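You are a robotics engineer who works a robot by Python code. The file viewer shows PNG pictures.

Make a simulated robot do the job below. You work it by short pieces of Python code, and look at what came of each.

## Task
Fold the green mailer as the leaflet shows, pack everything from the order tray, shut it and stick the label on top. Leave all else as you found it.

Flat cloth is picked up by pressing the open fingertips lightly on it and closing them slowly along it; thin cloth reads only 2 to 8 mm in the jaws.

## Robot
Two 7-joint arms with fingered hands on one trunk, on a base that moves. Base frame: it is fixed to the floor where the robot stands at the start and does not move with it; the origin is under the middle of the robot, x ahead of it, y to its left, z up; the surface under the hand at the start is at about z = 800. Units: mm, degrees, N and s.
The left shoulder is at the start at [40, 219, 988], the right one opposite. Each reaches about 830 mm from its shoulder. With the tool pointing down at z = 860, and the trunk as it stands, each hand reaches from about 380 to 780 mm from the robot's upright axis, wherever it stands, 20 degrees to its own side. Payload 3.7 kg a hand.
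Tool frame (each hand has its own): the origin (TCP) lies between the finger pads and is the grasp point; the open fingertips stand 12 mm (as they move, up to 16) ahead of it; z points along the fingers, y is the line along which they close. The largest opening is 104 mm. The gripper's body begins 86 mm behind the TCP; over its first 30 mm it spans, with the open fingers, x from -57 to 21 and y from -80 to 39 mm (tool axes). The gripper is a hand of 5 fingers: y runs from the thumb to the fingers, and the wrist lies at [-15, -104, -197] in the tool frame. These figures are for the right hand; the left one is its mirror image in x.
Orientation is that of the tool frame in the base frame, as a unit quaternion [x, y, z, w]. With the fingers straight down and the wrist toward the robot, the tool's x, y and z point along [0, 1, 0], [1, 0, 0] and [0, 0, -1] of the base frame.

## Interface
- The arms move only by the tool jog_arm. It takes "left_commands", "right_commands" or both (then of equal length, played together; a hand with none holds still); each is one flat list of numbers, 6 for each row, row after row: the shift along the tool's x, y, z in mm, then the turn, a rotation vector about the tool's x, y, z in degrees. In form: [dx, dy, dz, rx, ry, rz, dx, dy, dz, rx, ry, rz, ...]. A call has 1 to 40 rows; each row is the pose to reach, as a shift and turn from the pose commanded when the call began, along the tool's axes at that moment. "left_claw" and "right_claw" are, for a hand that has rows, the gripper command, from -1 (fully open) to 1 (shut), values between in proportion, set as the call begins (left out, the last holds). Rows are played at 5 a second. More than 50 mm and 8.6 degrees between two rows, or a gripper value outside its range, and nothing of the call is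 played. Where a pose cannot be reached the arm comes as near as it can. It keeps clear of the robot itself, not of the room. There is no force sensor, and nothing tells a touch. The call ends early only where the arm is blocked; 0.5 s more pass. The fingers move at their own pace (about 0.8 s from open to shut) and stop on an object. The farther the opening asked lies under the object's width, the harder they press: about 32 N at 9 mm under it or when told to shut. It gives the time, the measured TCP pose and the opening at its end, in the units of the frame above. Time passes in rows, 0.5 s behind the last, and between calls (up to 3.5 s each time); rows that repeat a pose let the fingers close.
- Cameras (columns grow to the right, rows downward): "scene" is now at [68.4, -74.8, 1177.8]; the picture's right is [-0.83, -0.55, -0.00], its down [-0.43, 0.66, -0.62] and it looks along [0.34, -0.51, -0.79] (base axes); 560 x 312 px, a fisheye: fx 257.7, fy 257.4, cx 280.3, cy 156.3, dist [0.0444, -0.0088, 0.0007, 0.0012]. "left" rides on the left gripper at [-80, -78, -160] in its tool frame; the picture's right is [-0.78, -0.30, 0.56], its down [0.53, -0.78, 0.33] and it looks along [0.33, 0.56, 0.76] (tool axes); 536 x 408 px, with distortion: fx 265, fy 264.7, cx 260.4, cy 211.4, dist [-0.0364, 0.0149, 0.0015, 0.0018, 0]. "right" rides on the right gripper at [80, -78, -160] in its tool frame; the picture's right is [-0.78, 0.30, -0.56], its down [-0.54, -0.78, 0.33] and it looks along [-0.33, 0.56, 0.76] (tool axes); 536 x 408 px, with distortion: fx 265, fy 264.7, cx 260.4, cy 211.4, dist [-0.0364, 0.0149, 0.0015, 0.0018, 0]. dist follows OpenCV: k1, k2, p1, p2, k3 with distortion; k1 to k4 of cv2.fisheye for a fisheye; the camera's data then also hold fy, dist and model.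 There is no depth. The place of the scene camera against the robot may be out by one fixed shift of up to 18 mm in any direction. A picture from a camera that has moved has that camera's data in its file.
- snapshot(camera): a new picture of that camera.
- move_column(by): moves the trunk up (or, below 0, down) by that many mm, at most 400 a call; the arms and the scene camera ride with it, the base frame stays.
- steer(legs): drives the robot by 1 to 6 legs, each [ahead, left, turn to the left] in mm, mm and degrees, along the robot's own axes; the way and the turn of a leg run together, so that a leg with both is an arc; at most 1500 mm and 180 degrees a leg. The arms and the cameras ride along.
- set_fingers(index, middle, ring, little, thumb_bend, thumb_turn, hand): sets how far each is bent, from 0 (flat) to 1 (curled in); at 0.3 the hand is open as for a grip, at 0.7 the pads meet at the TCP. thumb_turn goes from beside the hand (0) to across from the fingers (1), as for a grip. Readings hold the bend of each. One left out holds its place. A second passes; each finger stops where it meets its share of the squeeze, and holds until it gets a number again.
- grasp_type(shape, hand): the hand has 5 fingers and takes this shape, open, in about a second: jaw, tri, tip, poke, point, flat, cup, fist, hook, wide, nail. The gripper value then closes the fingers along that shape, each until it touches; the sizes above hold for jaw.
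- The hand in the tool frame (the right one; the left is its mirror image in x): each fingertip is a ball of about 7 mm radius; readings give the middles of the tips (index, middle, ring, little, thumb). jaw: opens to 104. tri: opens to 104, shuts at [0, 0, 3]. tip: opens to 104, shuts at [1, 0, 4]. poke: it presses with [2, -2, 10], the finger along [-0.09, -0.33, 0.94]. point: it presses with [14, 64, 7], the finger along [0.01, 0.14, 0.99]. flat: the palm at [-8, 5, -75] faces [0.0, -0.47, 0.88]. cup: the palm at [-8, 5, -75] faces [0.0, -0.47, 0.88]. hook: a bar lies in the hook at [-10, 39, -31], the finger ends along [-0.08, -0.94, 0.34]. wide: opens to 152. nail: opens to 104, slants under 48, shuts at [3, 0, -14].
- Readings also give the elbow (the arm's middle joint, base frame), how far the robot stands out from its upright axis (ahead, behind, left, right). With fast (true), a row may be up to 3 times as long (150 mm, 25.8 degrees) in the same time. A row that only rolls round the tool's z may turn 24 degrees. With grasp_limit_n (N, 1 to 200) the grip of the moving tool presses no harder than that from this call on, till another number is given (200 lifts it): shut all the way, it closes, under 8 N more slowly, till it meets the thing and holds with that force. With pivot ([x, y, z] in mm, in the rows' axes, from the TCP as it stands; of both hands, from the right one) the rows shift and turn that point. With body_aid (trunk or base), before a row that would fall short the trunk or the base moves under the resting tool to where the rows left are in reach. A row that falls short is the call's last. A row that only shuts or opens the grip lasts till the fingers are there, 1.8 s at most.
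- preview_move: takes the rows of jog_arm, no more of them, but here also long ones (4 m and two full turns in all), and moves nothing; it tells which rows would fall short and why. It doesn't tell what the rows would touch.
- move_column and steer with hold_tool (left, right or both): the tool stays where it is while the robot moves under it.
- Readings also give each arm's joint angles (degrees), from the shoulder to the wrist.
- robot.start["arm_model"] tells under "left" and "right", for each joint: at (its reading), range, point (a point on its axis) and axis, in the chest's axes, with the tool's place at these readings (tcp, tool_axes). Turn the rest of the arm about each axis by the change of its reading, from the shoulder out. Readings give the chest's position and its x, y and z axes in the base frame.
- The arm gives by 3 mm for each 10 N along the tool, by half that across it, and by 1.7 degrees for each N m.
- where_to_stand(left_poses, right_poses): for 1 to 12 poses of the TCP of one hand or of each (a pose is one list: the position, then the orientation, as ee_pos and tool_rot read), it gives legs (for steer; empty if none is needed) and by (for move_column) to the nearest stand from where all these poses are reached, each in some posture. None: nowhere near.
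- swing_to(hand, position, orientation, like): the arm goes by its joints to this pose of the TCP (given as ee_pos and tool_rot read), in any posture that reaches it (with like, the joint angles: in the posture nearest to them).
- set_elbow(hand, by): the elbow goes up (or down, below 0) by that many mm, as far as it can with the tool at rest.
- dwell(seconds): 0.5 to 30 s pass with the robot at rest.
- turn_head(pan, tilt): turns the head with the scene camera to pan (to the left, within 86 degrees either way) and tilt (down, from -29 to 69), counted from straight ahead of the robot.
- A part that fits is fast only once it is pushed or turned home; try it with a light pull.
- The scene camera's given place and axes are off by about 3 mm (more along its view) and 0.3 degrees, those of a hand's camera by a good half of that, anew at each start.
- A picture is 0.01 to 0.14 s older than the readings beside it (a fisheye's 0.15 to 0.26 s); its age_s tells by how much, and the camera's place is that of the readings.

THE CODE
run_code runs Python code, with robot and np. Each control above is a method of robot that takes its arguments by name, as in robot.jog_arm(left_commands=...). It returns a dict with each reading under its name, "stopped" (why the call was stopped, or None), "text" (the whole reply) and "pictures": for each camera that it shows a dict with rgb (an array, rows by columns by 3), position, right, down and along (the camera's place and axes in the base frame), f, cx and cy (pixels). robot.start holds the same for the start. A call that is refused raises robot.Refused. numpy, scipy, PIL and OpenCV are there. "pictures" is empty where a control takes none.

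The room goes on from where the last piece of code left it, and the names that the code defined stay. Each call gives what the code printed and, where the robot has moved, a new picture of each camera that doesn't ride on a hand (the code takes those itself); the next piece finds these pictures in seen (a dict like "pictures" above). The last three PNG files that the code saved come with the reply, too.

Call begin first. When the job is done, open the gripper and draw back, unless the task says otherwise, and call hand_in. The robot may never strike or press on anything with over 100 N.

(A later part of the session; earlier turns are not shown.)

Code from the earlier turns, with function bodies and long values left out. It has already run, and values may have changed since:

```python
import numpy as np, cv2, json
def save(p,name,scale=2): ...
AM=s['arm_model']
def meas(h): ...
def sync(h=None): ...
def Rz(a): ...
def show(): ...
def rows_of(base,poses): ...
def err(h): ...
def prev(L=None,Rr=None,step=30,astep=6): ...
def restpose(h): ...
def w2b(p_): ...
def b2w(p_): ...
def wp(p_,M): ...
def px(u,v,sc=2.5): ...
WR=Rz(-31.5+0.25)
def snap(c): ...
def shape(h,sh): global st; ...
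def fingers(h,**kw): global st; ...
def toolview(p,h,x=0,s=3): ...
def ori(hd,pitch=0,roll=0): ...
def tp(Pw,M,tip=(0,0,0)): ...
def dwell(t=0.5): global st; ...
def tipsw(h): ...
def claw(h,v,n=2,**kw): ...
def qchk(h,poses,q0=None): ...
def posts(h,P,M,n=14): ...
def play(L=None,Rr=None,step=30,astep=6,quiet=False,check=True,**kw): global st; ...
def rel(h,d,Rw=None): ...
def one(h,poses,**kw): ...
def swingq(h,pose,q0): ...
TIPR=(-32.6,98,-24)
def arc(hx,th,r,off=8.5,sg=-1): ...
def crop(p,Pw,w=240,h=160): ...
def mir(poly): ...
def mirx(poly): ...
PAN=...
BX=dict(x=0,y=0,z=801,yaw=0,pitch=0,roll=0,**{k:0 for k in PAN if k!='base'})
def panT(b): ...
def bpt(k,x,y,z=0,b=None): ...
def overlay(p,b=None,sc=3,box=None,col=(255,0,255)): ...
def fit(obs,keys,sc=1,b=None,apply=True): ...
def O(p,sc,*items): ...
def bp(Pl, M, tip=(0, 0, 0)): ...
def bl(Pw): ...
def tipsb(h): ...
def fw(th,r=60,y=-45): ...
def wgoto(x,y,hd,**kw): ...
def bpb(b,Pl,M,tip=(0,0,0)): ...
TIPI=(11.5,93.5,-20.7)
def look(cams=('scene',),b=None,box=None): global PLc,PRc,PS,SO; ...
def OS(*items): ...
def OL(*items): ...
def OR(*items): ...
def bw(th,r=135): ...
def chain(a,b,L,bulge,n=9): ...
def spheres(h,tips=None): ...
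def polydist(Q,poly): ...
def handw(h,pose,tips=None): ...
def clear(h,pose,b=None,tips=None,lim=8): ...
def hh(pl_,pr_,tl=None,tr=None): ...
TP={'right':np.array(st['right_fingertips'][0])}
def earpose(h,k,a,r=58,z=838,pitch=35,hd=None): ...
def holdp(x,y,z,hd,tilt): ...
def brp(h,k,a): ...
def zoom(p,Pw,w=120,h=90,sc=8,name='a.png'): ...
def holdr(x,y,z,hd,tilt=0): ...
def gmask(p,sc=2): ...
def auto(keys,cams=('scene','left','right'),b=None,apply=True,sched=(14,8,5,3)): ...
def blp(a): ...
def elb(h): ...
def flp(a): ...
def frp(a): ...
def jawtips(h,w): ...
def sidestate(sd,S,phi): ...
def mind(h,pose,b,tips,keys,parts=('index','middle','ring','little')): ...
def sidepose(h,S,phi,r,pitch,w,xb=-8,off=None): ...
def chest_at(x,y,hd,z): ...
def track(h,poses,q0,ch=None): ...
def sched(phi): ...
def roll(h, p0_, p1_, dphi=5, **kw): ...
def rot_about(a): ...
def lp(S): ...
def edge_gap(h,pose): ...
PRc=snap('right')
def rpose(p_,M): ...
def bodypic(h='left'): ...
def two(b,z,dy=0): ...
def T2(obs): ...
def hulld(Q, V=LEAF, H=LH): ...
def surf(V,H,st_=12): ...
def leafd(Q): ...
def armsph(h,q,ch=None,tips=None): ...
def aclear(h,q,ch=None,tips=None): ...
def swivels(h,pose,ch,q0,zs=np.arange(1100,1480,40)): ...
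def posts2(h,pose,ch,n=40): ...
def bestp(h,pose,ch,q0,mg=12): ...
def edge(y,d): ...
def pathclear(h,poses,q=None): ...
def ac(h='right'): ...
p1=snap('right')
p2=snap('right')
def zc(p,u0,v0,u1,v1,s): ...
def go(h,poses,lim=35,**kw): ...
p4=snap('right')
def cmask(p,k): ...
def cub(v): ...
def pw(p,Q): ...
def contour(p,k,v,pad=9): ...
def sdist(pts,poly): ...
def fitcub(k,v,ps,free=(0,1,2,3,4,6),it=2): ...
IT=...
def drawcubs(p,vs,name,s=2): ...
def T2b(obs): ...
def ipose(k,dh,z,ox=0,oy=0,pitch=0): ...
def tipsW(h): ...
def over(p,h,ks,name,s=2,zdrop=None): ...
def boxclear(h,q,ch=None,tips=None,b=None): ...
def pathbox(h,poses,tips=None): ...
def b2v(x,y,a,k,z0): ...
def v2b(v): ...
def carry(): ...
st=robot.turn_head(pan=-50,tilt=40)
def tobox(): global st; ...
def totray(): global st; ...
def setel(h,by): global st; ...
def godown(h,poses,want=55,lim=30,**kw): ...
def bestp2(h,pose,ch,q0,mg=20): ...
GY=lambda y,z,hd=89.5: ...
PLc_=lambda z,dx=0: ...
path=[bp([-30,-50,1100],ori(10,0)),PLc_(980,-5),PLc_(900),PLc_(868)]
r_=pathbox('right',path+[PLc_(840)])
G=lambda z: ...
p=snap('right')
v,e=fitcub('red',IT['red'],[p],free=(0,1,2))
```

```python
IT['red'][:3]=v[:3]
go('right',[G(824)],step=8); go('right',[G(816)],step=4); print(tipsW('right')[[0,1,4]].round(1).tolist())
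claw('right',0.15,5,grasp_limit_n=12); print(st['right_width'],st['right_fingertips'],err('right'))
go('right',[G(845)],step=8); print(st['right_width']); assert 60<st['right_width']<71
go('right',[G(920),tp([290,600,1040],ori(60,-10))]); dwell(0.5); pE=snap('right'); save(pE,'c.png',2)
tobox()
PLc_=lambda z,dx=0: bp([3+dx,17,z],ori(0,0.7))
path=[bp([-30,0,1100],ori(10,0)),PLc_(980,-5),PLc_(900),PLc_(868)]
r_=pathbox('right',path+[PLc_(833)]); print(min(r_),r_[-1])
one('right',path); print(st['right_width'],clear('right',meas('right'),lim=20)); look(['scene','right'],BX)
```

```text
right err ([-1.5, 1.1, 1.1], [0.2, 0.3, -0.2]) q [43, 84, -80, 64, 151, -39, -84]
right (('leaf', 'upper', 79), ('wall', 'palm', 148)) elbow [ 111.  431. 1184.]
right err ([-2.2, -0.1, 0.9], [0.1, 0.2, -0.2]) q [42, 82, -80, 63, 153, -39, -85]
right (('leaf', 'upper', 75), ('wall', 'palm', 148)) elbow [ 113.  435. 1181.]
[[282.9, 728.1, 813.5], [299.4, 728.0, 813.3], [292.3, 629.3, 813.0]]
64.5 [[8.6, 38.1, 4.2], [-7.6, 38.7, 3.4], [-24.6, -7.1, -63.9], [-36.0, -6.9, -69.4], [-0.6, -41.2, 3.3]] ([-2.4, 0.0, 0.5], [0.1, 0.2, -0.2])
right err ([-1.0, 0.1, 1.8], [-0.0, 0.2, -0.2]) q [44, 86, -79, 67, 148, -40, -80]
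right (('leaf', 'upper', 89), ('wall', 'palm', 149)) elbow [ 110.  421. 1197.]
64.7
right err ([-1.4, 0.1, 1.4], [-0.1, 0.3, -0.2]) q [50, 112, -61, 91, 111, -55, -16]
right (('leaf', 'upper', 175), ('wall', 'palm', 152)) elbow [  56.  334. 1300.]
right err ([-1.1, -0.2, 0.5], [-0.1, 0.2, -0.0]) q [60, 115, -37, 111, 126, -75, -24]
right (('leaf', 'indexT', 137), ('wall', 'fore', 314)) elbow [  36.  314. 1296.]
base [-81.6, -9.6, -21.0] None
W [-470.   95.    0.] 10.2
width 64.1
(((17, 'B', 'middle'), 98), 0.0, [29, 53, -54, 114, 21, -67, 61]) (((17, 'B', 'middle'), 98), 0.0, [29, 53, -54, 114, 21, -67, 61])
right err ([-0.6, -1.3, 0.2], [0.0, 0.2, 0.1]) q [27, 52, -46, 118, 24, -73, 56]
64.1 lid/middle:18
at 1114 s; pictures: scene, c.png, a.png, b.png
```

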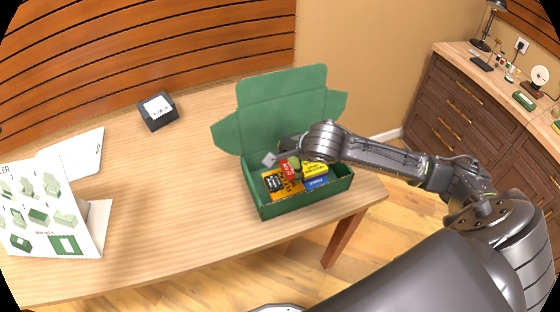

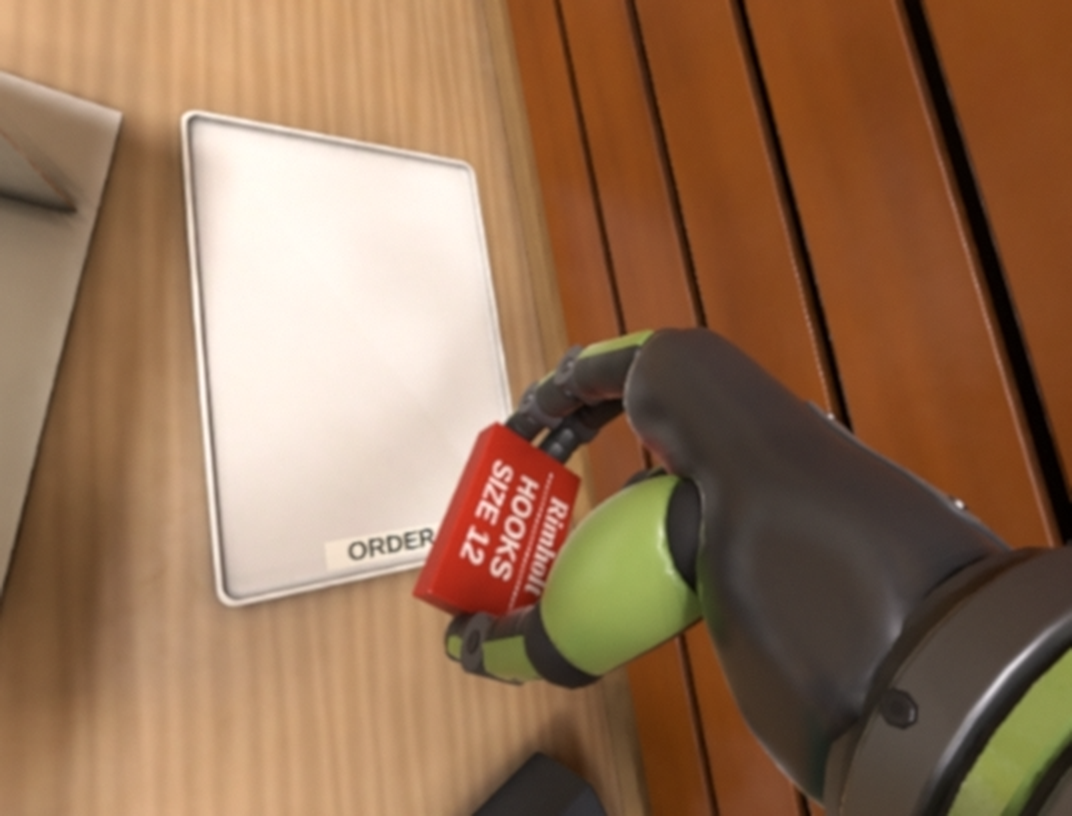

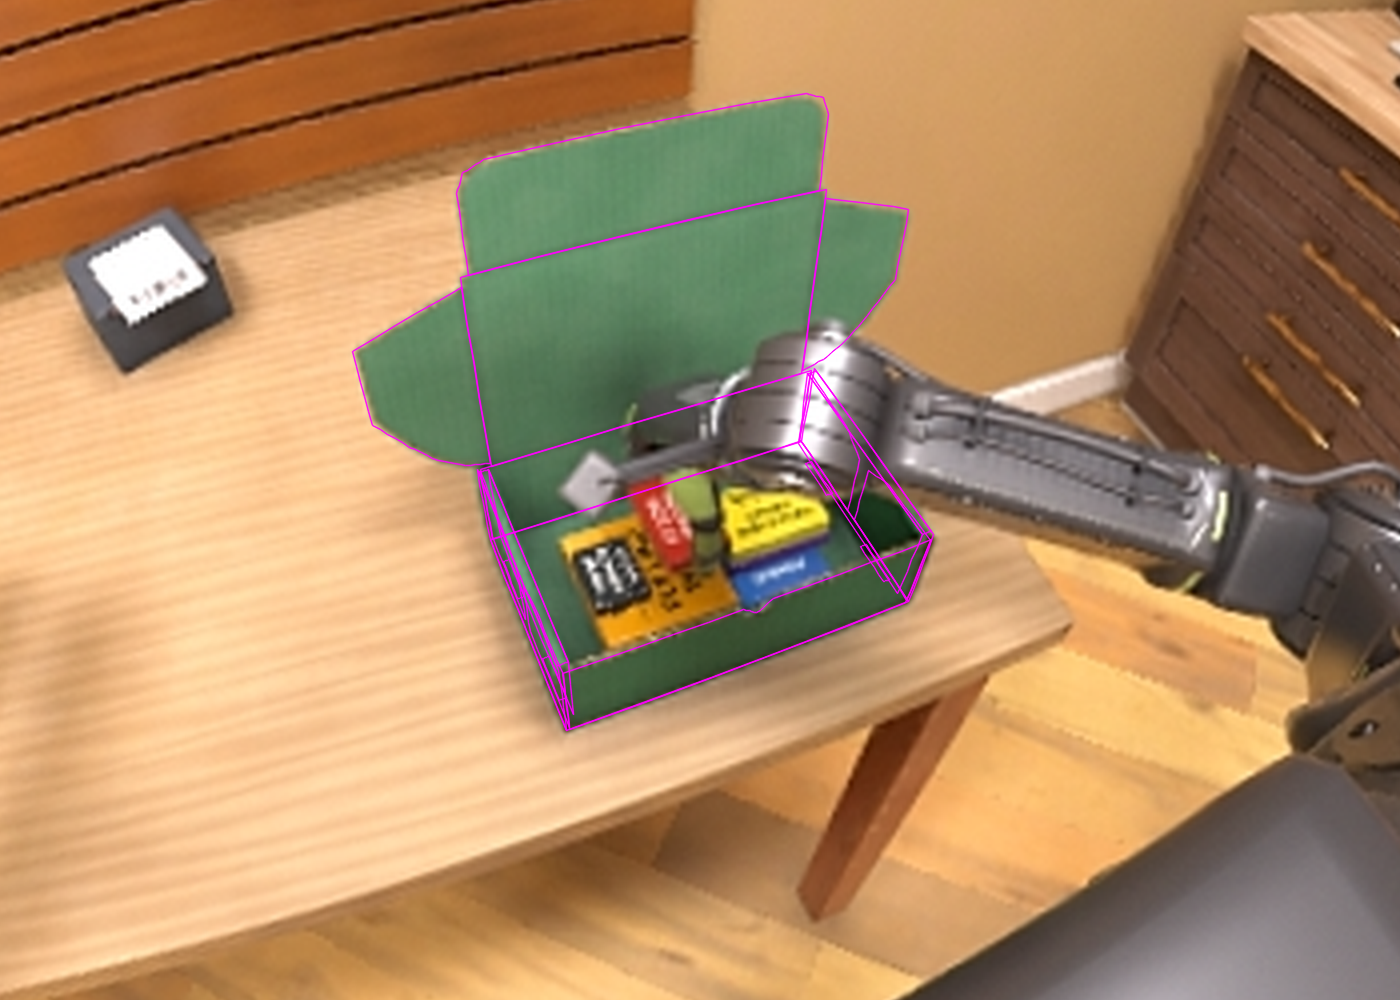

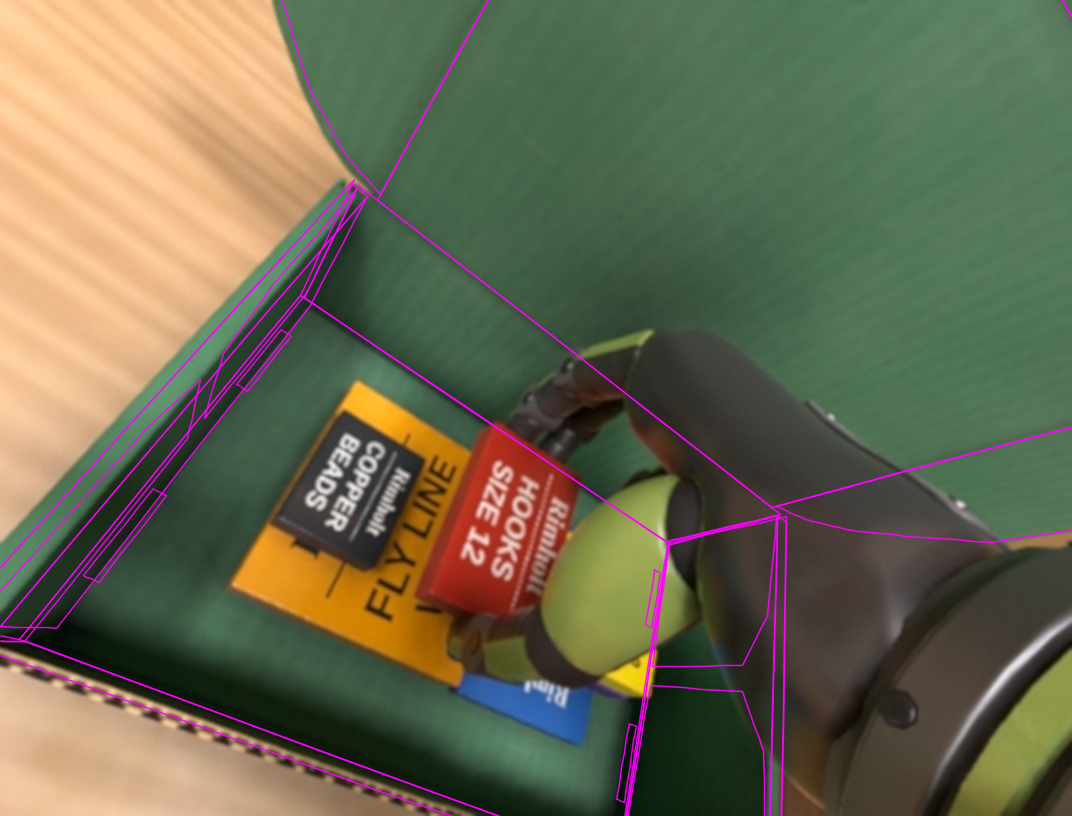

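```python
PLc_=lambda z,dx=0: bp([3+dx,18,z],ori(0,0.7))
one('right',[PLc_(838)],step=8); one('right',[PLc_(834)],step=8); print(tipsW('right')[[0,1,4]].round(1).tolist())
claw('right',1-80/52,4); print(st['right_width'])
one('right',[PLc_(870)],step=8)
one('right',[PLc_(950,-3),bp([-40,-30,1030],ori(10,-10))]); look(['scene','right'],BX); pPacked=PRc
```

```text
right err ([0.6, 0.4, 1.7], [0.0, 0.2, 0.1]) q [24, 50, -47, 115, 21, -70, 56]
right err ([0.1, -1.4, 2.1], [0.0, 0.2, 0.1]) q [24, 50, -47, 114, 20, -69, 56]
[[54.5, -42.4, 833.2], [57.2, -60.4, 832.1], [-22.7, -61.9, 832.8]]
81.2
right err ([-0.3, -0.9, -0.6], [0.0, 0.2, 0.1]) q [27, 52, -45, 119, 24, -74, 56]
right err ([-0.0, -1.6, 0.9], [0.1, -0.4, -0.0]) q [43, 64, -30, 126, 65, -93, 39]
at 1124 s; pictures: scene, a.png, b.png
```

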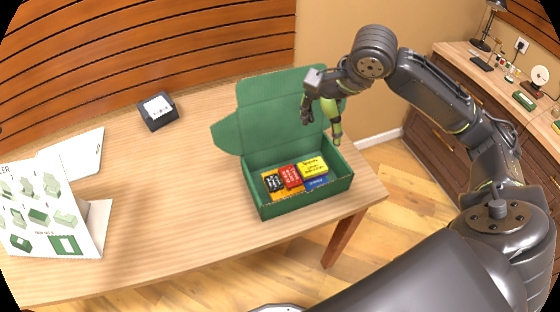

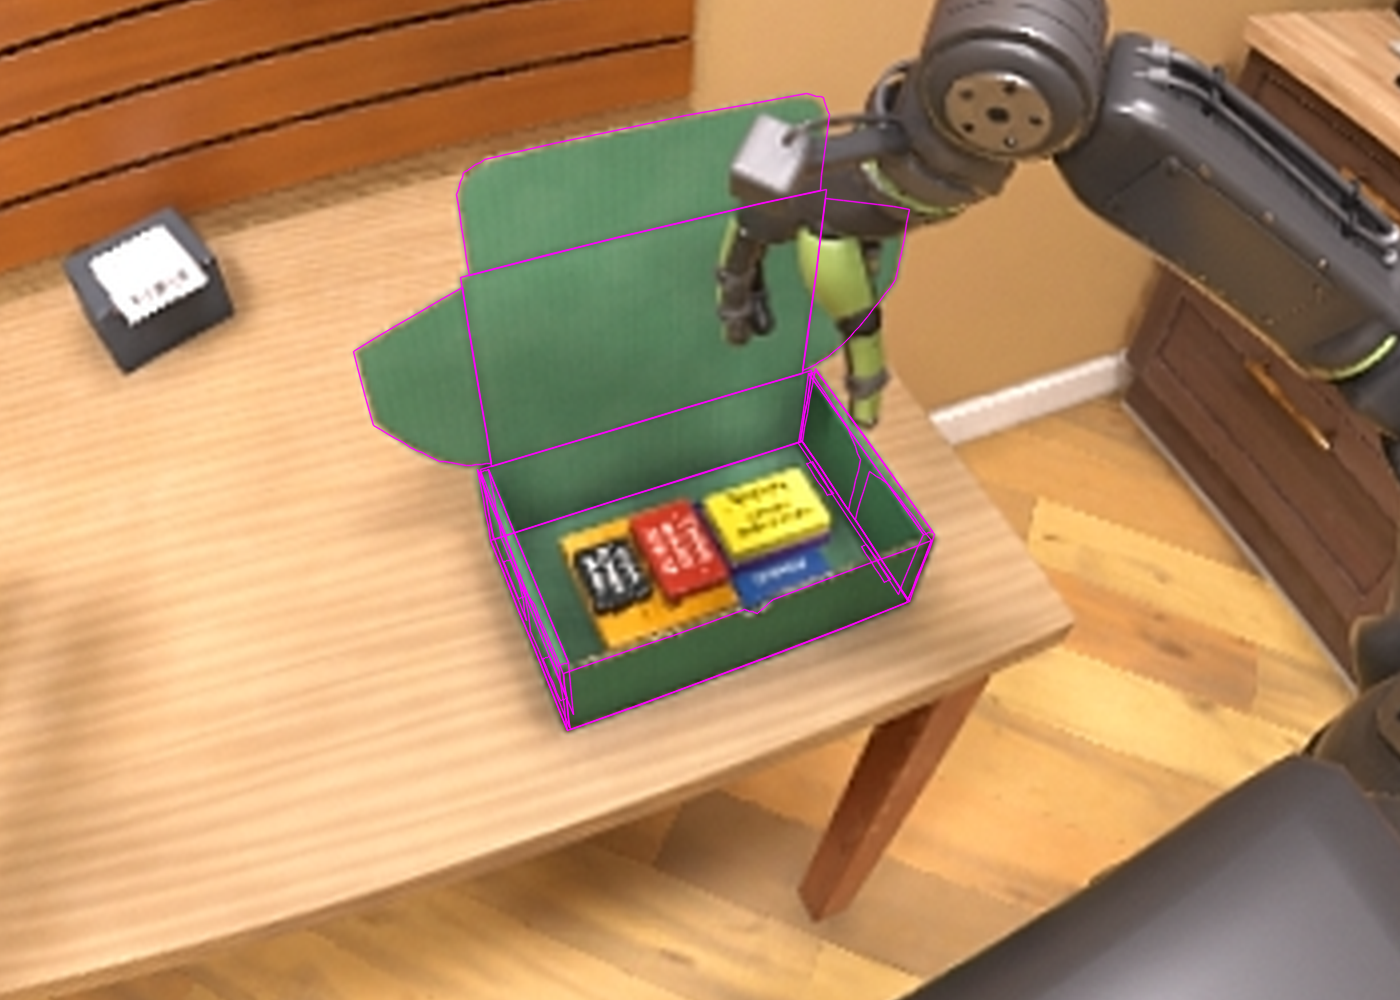

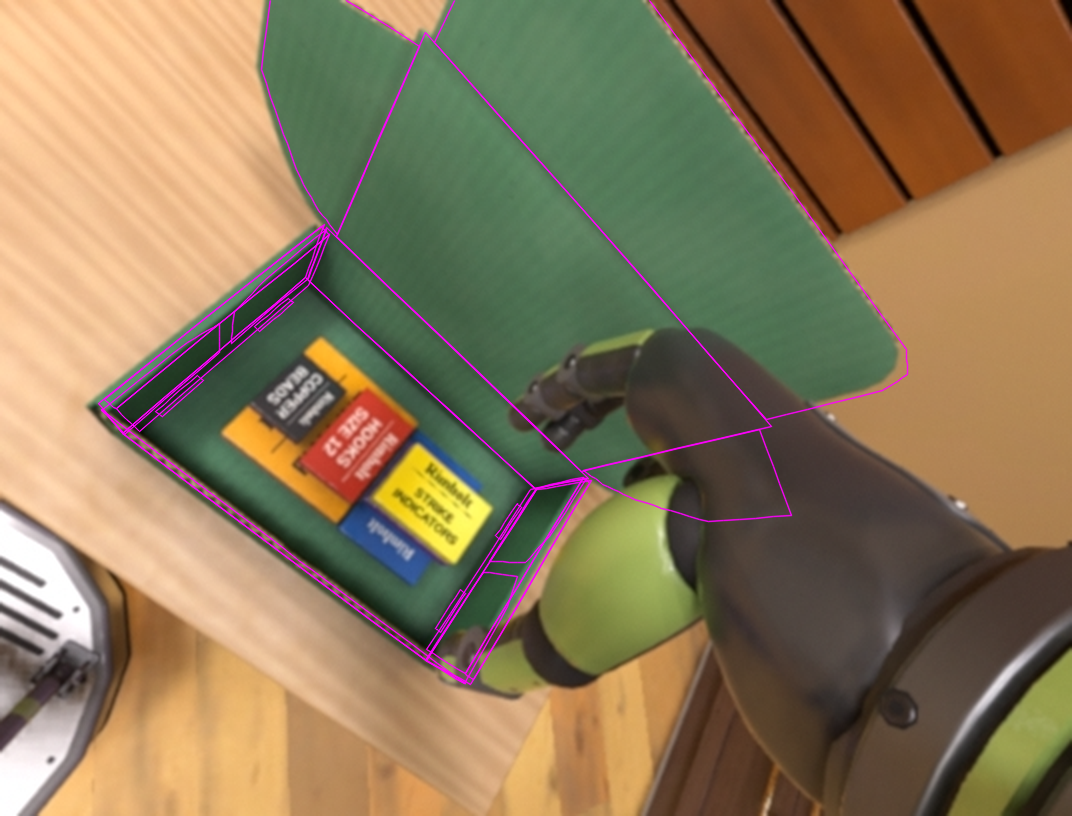

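```python
for k in ('lid','DR','T','F','B'): print(k,PAN[k][0],PAN[k][1],PAN[k][2],np.round(PAN[k][3]).tolist())
print(TP,TIPI,TIPR)
for k,pt in (('lid',(160,0)),('lid',(320,0)),('T',(392,0)),('DR',(220,-187)),('F',(-159,50))):
    print(k,pt,np.round(bpt(k,pt[0],pt[1],0,BX),1))
```

```text
lid B (160, 0) (0, -1) [[160, 118], [320, 118], [320, -118], [160, -118]]
DR lid (0, -118) (-1, 0) [[163, -118], [168, -135], [180, -152], [200, -168], [228, -187], [289, -187], [313, -118]]
T lid (320, 0) (0, -1) [[320, 113], [375, 113], [387, 108], [392, 96], [392, -96], [387, -108], [375, -113], [320, -113]]
F base (-82, 0) (0, 1) [[-82, 126], [-159, 126], [-159, 10], [-149, 0], [-159, -10], [-159, -126], [-82, -126]]
B base (82, 0) (0, -1) [[82, 126], [160, 126], [160, -126], [82, -126]]
{'right': array([12.7, 59. ,  3.5]), 'left': array([-13.2,  62.5,   0.4])} (11.5, 93.5, -20.7) (-32.6, 98, -24)
lid (160, 0) [ 98.9 -62.6 878.9]
lid (320, 0) [ 103.   -62.1 1038.8]
T (392, 0) [ 104.9  -61.8 1110.8]
DR (220, -187) [ 124.8 -247.8  938.9]
F (-159, 50) [-72.3 -34.7 877.9]
at 1124 s; pictures: none, as the robot has not moved
```

```python
shape('right','point'); dwell(1); print(st['right_fingertips'],st['right_bend']); PTR=np.array(st['right_fingertips']); PTL=PTR*[-1,1,1]
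def sweep(side,th,s=62,d=52,off=9,hd=None,pitch=42,b=None,tip=None):
    b=dict(b or BX); k='D'+side; b[k]=th; sg=1 if side=='L' else -1
    P=bpt(k,160+s,sg*(118+d),-off,b); hd=(105-th*0.25) if hd is None else hd
    return tp(P,Rz(b['yaw'])@ori(-sg*hd,pitch),(PTL if side=='L' else PTR)[0] if tip is None else tip),b
for th in (0,30,60,90,120,145):
    ps,b=sweep('R',th); print(th,bl(b2w(ps[0]+ps[1]@PTR[0])).round(),clear('right',ps,b,PTR,lim=16))
def holdw(h,y,z,pitch=10,hd=0): return bp([-83,y,z],ori(hd,pitch))
qd=[65,40,-55,110,90,-80,-20]
for base,cz in [((-430,-132,7.5),1150),((-480,-138,7.5),1150),((-430,-132,7.5),1080),((-480,-138,7.5),1080)]:
    ch=chest_at(*base,cz); print(base,cz)
    print('  R',track('right',[sweep('R',t)[0] for t in (0,50,100,145)],[50,50,-60,80,100,-60,-70],ch))
    print('  L',track('left',[holdw('left',-45,z,10,-15) for z in (950,850)],qd,ch))
```

```text
[[13.5, 62.0, -1.1], [-8.8, -7.1, -57.4], [-24.9, -9.9, -62.2], [-36.9, -10.8, -66.9], [18.3, 30.9, -27.0]] [0.29, 1.0, 1.0, 1.0, 0.99, 0.87]
0 [  93. -170.  941.] DR/indexT:1 DR/index:2
30 [  66. -168.  941.] DR/indexT:1 DR/index:5
60 [  44. -152.  942.] DR/indexT:1 DR/index:7
90 [  32. -127.  942.] DR/indexT:1 DR/index:8
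120 [  35. -100.  942.] DR/indexT:1 DR/index:8
145 [ 47. -81. 942.] DR/indexT:1 DR/index:6
(-430, -132, 7.5) 1150
  R [([73, 23, -75, 10, 150, -107, -113], 26.6), ([63, 44, -72, 52, 156, -84, -102], 0.1), ([53, 56, -67, 82, 156, -55, -97], 0.1), ([50, 58, -68, 94, 155, -34, -93], 0.0)]
  L [([71, 13, -81, 130, 30, -107, 85], 0.3), ([63, 16, -94, 125, 15, -96, 88], 0.0)]
(-480, -138, 7.5) 1150
  R [([72, 21, -43, 10, 118, -102, -110], 55.7), ([68, 22, -41, 11, 122, -104, -106], 0.1), ([42, 38, -33, 67, 126, -72, -83], 0.2), ([36, 39, -34, 81, 120, -52, -73], 0.1)]
  L [([54, 9, -63, 122, 17, -107, 60], 0.1), ([45, 14, -72, 117, 7, -92, 63], 0.0)]
(-430, -132, 7.5) 1080
  R [([79, 26, -80, 17, 156, -107, -104], 18.6), ([68, 48, -71, 60, 156, -82, -93], 0.1), ([61, 60, -68, 88, 156, -54, -88], 0.1), ([61, 62, -71, 100, 153, -32, -82], 0.1)]
  L [([86, 12, -77, 129, 47, -107, 90], 0.2), ([77, 14, -92, 129, 30, -100, 93], 0.0)]
(-480, -138, 7.5) 1080
  R [([78, 21, -43, 10, 119, -106, -104], 47.5), ([66, 30, -38, 34, 126, -99, -90], 0.1), ([47, 41, -33, 73, 127, -71, -73], 0.1), ([42, 43, -34, 87, 119, -52, -62], 0.1)]
  L [([75, 12, -67, 121, 37, -107, 73], 0.2), ([65, 15, -79, 121, 24, -97, 76], 0.0)]
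at 1128 s; pictures: scene
```

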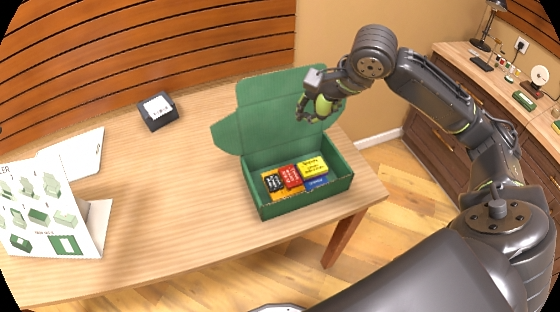

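```python
def margin(h,tr):
    rg=np.array(AM[h]['range']); return min(np.minimum(np.array(q)-rg[:,0],rg[:,1]-np.array(q)).min() for q,e in tr), max(e for q,e in tr)
for base in [(-400,-330,40),(-420,-280,30),(-380,-200,30),(-400,-250,45)]:
  for cz in (1150,1080):
    ch=chest_at(*base,cz)
    for pit in (30,42):
        tr=track('right',[sweep('R',t,pitch=pit,off=25 if t==0 else 9)[0] for t in (0,50,100,145)],[50,50,-60,80,100,-60,-70],ch)
        tl=track('left',[holdw('left',-45,z,10,0) for z in (950,850)],qd,ch)
        print(base,cz,pit,margin('right',tr),tr[0][0],tr[-1][0],'|',margin('left',tl),tl[-1][0])
for th in (0,60,145):
    ps,b=sweep('R',th,pitch=30); print(th,clear('right',ps,b,PTR,lim=16))
```

```text
(-400, -330, 40) 1150 30 (np.float64(8.0), 1.0) [39, 64, -39, 73, 137, -73, -85] [103, 78, -132, 126, 156, 14, -76] | (np.float64(17.0), 0.1) [42, 17, -70, 120, 13, -82, 49]
(-400, -330, 40) 1150 42 (np.float64(8.0), 0.1) [32, 58, -30, 67, 142, -77, -93] [4, 71, -31, 122, 156, 5, -96] | (np.float64(17.0), 0.1) [42, 17, -70, 120, 13, -82, 49]
(-400, -330, 40) 1080 30 (np.float64(13.0), 0.4) [47, 68, -40, 78, 137, -74, -76] [18, 77, -24, 131, 61, -29, 18] | (np.float64(12.0), 0.1) [54, 15, -69, 125, 24, -91, 54]
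(-400, -330, 40) 1080 42 (np.float64(8.0), 1.2) [37, 63, -30, 73, 145, -75, -85] [30, 83, -51, 129, 156, 9, -82] | (np.float64(12.0), 0.1) [54, 15, -69, 125, 24, -91, 54]
(-420, -280, 30) 1150 30 (np.float64(26.0), 0.4) [53, 49, -43, 56, 128, -86, -88] [27, 67, -41, 118, 80, -23, -14] | (np.float64(9.0), 0.1) [42, 16, -72, 122, 7, -90, 59]
(-420, -280, 30) 1150 42 (np.float64(21.0), 0.2) [49, 44, -37, 47, 134, -91, -95] [23, 67, -45, 114, 137, -7, -76] | (np.float64(9.0), 0.1) [42, 16, -72, 122, 7, -90, 59]
(-420, -280, 30) 1080 30 (np.float64(22.0), 0.3) [59, 52, -43, 61, 129, -88, -79] [41, 72, -45, 122, 83, -28, -6] | (np.float64(8.0), 0.2) [62, 17, -78, 127, 24, -96, 71]
(-420, -280, 30) 1080 42 (np.float64(18.0), 0.6) [53, 49, -36, 55, 136, -89, -85] [51, 76, -68, 120, 137, -3, -63] | (np.float64(8.0), 0.2) [62, 17, -78, 127, 24, -96, 71]
(-380, -200, 30) 1150 30 (np.float64(8.0), 2.4) [41, 64, -40, 70, 138, -85, -91] [94, 91, -122, 127, 150, -6, -80] | (np.float64(8.0), 0.3) [69, 4, -103, 124, 18, -98, 96]
(-380, -200, 30) 1150 42 (np.float64(8.0), 0.2) [35, 58, -33, 61, 144, -90, -97] [-26, 70, 0, 122, 150, -16, -93] | (np.float64(8.0), 0.3) [69, 4, -103, 124, 18, -98, 96]
(-380, -200, 30) 1080 30 (np.float64(8.0), 2.3) [48, 68, -40, 74, 140, -86, -83] [61, 95, -74, 132, 120, -14, -39] | (np.float64(8.0), 0.3) [81, 2, -97, 129, 33, -101, 100]
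(-380, -200, 30) 1080 42 (np.float64(15.0), 0.2) [40, 64, -33, 69, 147, -88, -89] [-30, 68, 18, 129, 119, -21, -53] | (np.float64(8.0), 0.3) [81, 2, -97, 129, 33, -101, 100]
(-400, -250, 45) 1150 30 (np.float64(8.0), 0.5) [8, 82, -23, 76, 156, -74, -100] [-39, 50, 32, 131, 86, -37, -29] | (np.float64(13.0), 0.2) [45, 2, -81, 115, 8, -88, 56]
(-400, -250, 45) 1150 42 (np.float64(18.0), 0.2) [2, 65, -1, 69, 146, -86, -96] [-43, 49, 27, 126, 114, -22, -63] | (np.float64(13.0), 0.2) [45, 2, -81, 115, 8, -88, 56]
(-400, -250, 45) 1080 30 (np.float64(8.0), 0.2) [6, 64, 18, 80, 126, -92, -73] [-16, 38, 40, 136, 81, -68, -20] | (np.float64(8.0), 0.1) [58, 0, -79, 120, 20, -95, 62]
(-400, -250, 45) 1080 42 (np.float64(11.0), 0.2) [4, 60, 17, 75, 135, -91, -79] [-24, 32, 39, 133, 90, -53, -36] | (np.float64(8.0), 0.1) [58, 0, -79, 120, 20, -95, 62]
0 DR/indexT:1 DR/index:2
60 DR/indexT:1 DR/index:6
145 DR/indexT:1 DR/index:5
at 1128 s; pictures: none, as the robot has not moved
```

```python
one('right',[bp([-80,-100,1170],ori(40,0)),rpose([300,-400,1220],ori(40,10))])
wgoto(-430,-280,30); st=robot.turn_head(pan=-5,tilt=48)
st=robot.move_column(by=1150-st['chest position'][2]); sync(); show()
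shape('left','jaw'); claw('left',1-36/52,3)
path=[bp([-130,100,1100],ori(-15,15)),holdw('left',-40,960,12,0),holdw('left',-40,905,12,0)]
r_=pathbox('left',path+[holdw('left',-40,853,12,0)]); print(min(r_),r_[-1])
one('left',path); auto(['x','y','yaw','lid'],('scene','left')); look(['scene','left'],BX)
```

```text
right err ([-1.4, -0.7, 0.4], [-0.0, -0.3, -0.2]) q [64, 117, -40, 114, 138, -69, -35]
base [-244.1, -348.3, -0.7] None
W [-433. -279.    0.] 30.6
left [183.7, -24.5, 1149.5] [0.862, 0.488, 0.066, 0.117] w 94.8 q [63.7, 85.5, -28.7, 114.5, 102.5, -69.9, 1.8] elb [-156.0, 183.4, 1149.4]
right [52.9, -753.5, 1148.5] [0.43, 0.898, 0.08, 0.04] w 95.9 q [63.3, 117.0, -39.3, 113.5, 138.5, -69.0, -34.8] elb [-322.0, -854.2, 1222.4]
t 1139.1 base [-244.1, -348.3, -0.8] chest [-242.6, -347.5, 1148.7] stopped None
(((15, 'F', 'thumbT'), 149), 0.0, [58, 19, -86, 121, 13, -86, 74]) (((15, 'F', 'thumbT'), 149), 0.0, [58, 19, -86, 121, 13, -86, 74])
left err ([-0.2, 0.3, -1.1], [-0.1, 0.1, -0.1]) q [61, 18, -79, 125, 20, -92, 70]
{'x': 16.9, 'y': -69.5, 'yaw': 7.0, 'lid': -0.7} n [317, 212] rms 1.53
at 1147 s; pictures: scene, a.png, b.png
```

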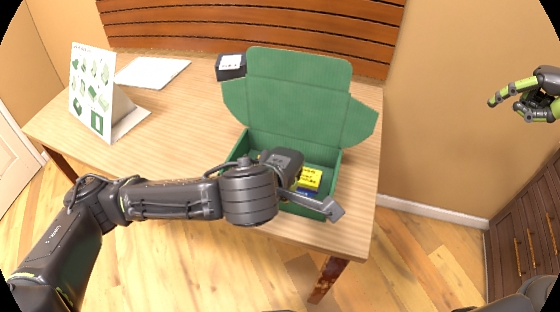

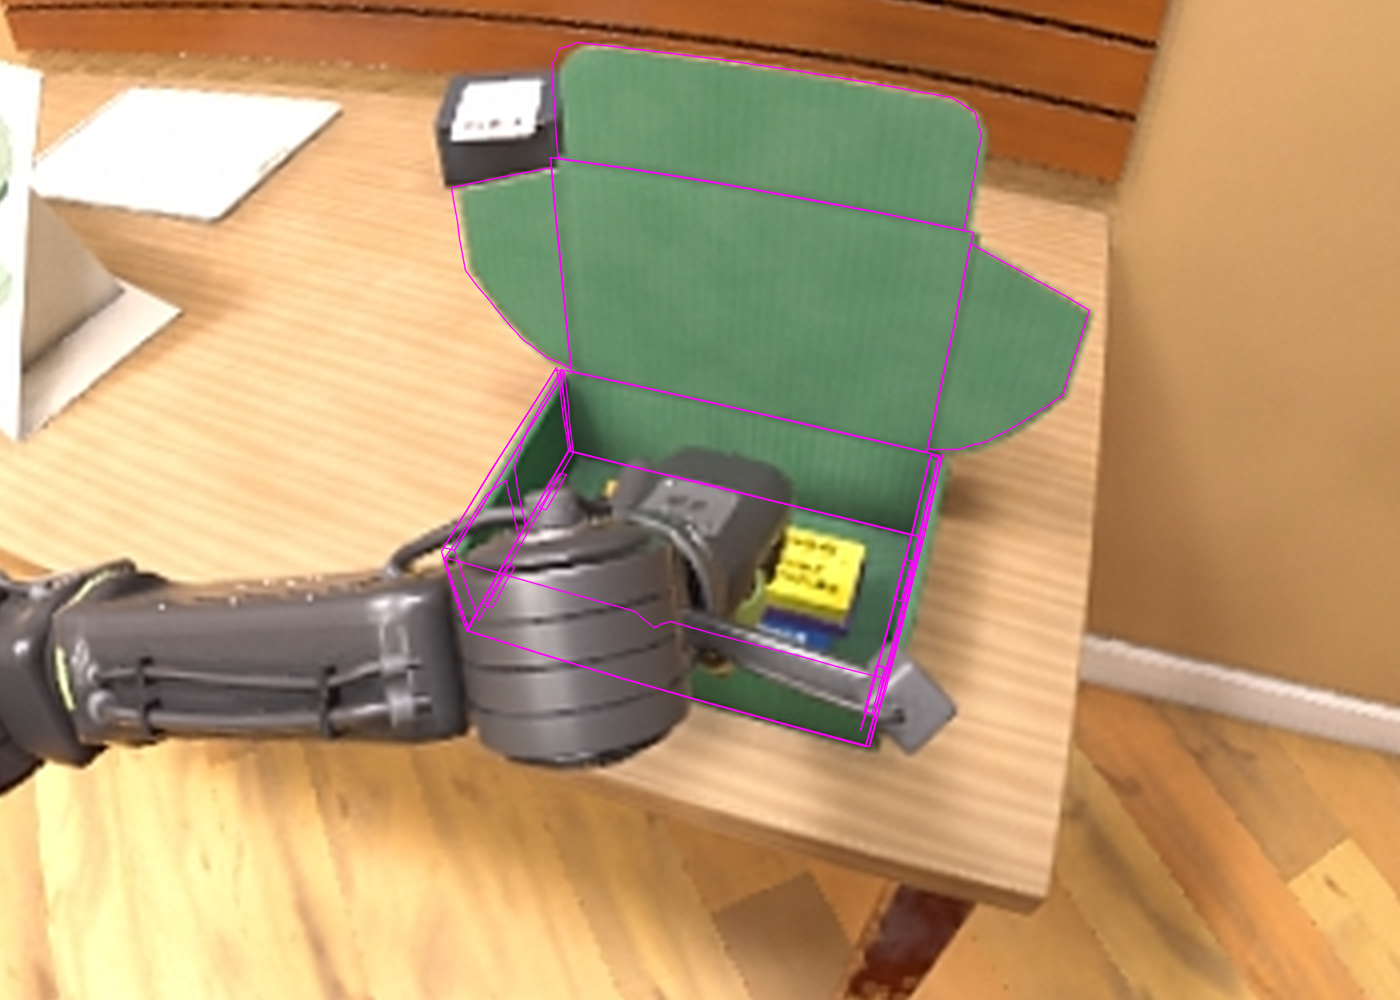

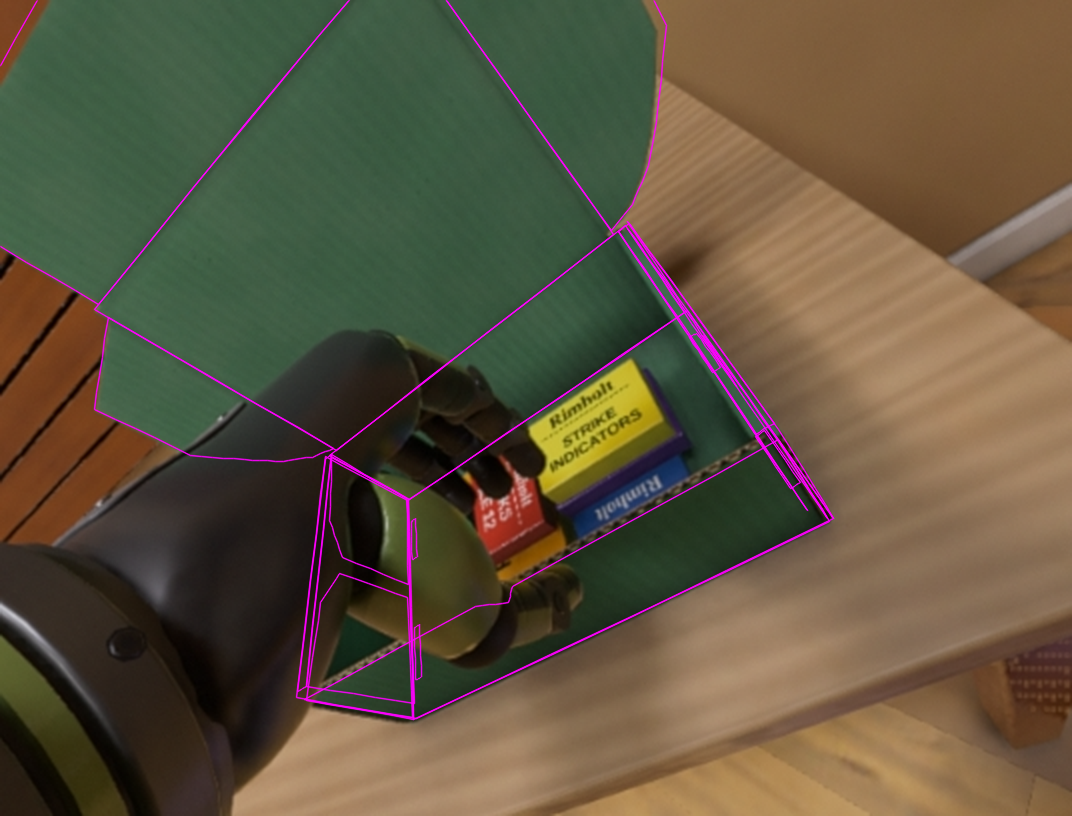

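```python
BX.update(x=16.9,y=-72.3,yaw=7.4,lid=-1)
def holdw(h,y,z,pitch=8,hd=0): return bp([-82,y,z],ori(hd,pitch))
one('left',[holdw('left',-40,885),holdw('left',-40,855)],step=12)
claw('left',1,6,grasp_limit_n=25); print(st['left_width'],st['left_fingertips'],err('left'))
one('left',[holdw('left',-40,851)]); print(st['left_width'],st['left_fingertips'])
sw=lambda th,**k: sweep('R',th,pitch=32,**k)[0]
P0=sw(0,off=32); Pa=(P0[0]+WR@np.array([0,-70,60]),P0[1])
r_=pathbox('right',[Pa,P0],PTR); print(min(r_),r_[-1]); prev(None,[Pa,P0]+[sw(t) for t in range(0,150,10)])
```

```text
left err ([2.5, 0.9, -2.1], [-0.2, -0.1, 0.1]) q [57, 19, -82, 120, 18, -86, 70]
0.2 [[-6.8, 2.6, 3.3], [10.2, 2.7, 1.9], [27.3, 1.5, -0.1], [43.2, 3.5, -12.7], [0.2, -9.4, 1.8]] ([2.3, 0.8, -2.1], [-0.1, 0.1, -0.2])
left err ([2.4, 0.7, 1.5], [-0.3, -0.2, -0.3]) q [57, 19, -82, 120, 18, -86, 70]
0.2 [[-6.8, 2.6, 3.3], [10.2, 2.7, 1.9], [27.3, 1.5, -0.1], [43.2, 3.5, -12.7], [0.2, -9.4, 1.8]]
(((21, 'DR', 'indexT'), 195), 0.0, [62, 51, -56, 47, 139, -89, -93]) (((24, 'DR', 'indexT'), 179), 0.0, [61, 48, -56, 46, 138, -87, -95])
every row is in reach
right fingertips at the last pose, as now bent (base frame): [[254.0, -497.0, 939.0], [209.0, -578.0, 951.0], [216.0, -593.0, 954.0], [223.0, -603.0, 958.0], [222.0, -524.0, 945.0]]
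at 1152 s; pictures: scene
```

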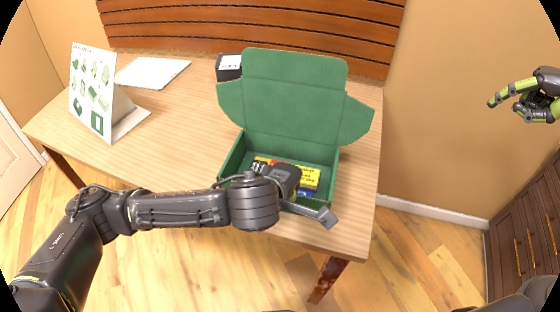

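```python
look(['scene','left'],BX); show()
```

```text
left [159.3, -407.9, 852.5] [0.837, 0.542, 0.038, 0.062] w 0.2 q [57.1, 19.1, -82.5, 119.8, 18.0, -85.8, 69.8] elb [60.6, -48.8, 985.1]
right [50.2, -753.7, 1146.0] [0.43, 0.898, 0.08, 0.04] w 95.9 q [63.3, 117.1, -39.4, 113.9, 138.5, -68.8, -34.7] elb [-321.4, -853.9, 1222.0]
t 1151.6 base [-244.1, -348.2, -0.7] chest [-243.3, -349.3, 1149.1] stopped None
at 1152 s; pictures: a.png, b.png
```

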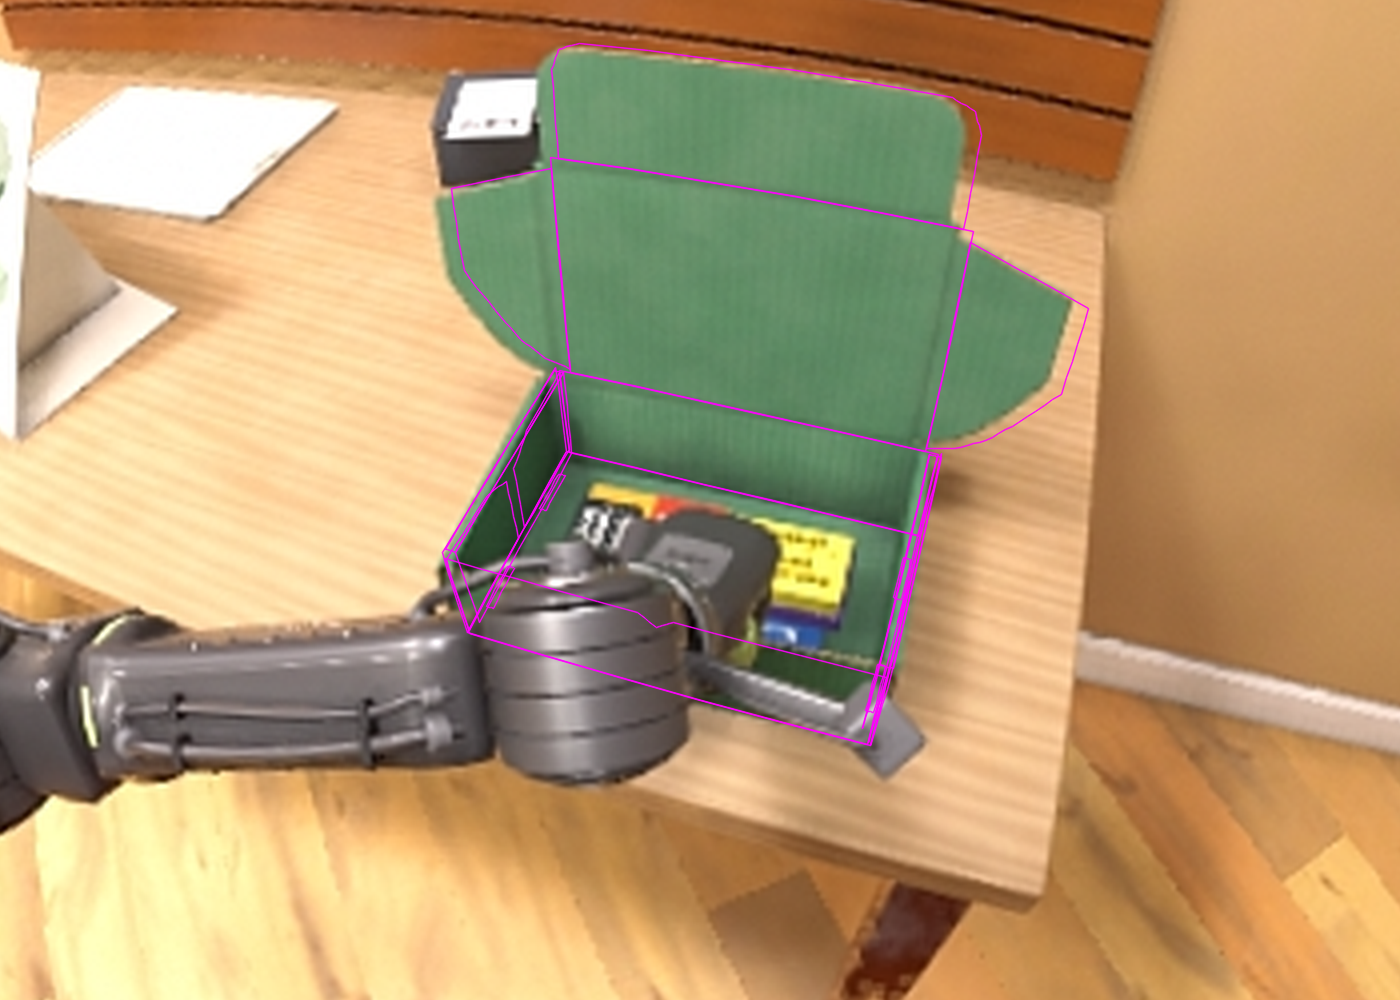

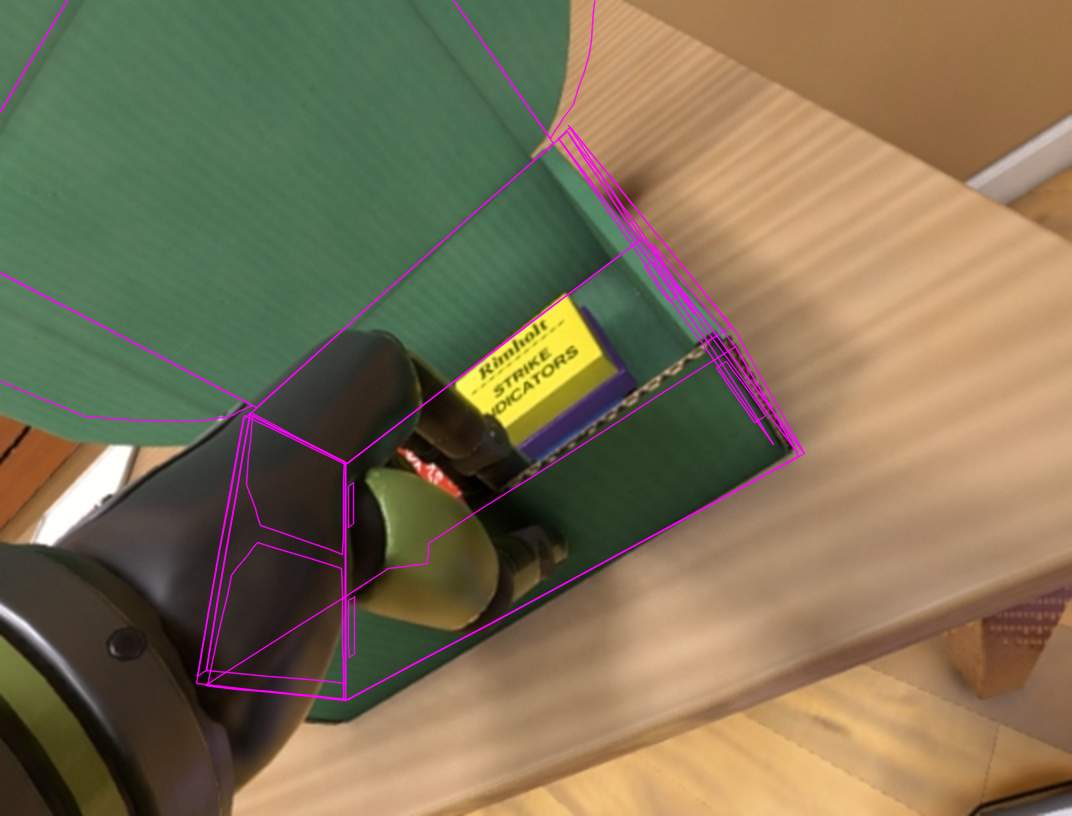

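```python
BX.update(yaw=10.3,y=-68); auto(['x','y','yaw','lid'],('scene','left'))
P0=sw(0,off=32); Pa=(P0[0]+WR@np.array([0,-70,60]),P0[1])
one('right',[Pa,P0]); auto(['x','y','yaw','lid']); look(['scene','left','right'],BX); print(st['right_fingertips'])
```

```text
{'x': 12.9, 'y': -66.7, 'yaw': 10.3, 'lid': 0.1} n [253, 164] rms 1.4
right err ([-0.8, 1.4, -0.7], [-0.1, 0.4, -0.3]) q [63, 44, -55, 41, 135, -91, -95]
{'x': 14.8, 'y': -66.2, 'yaw': 10.4, 'lid': 0.5} n [241, 167, 71] rms 1.49
[[13.8, 63.4, 0.6], [-8.8, -7.1, -57.4], [-24.9, -9.9, -62.2], [-36.9, -10.8, -66.9], [18.3, 30.9, -27.0]]
at 1155 s; pictures: scene, a.png, b.png, c.png
```

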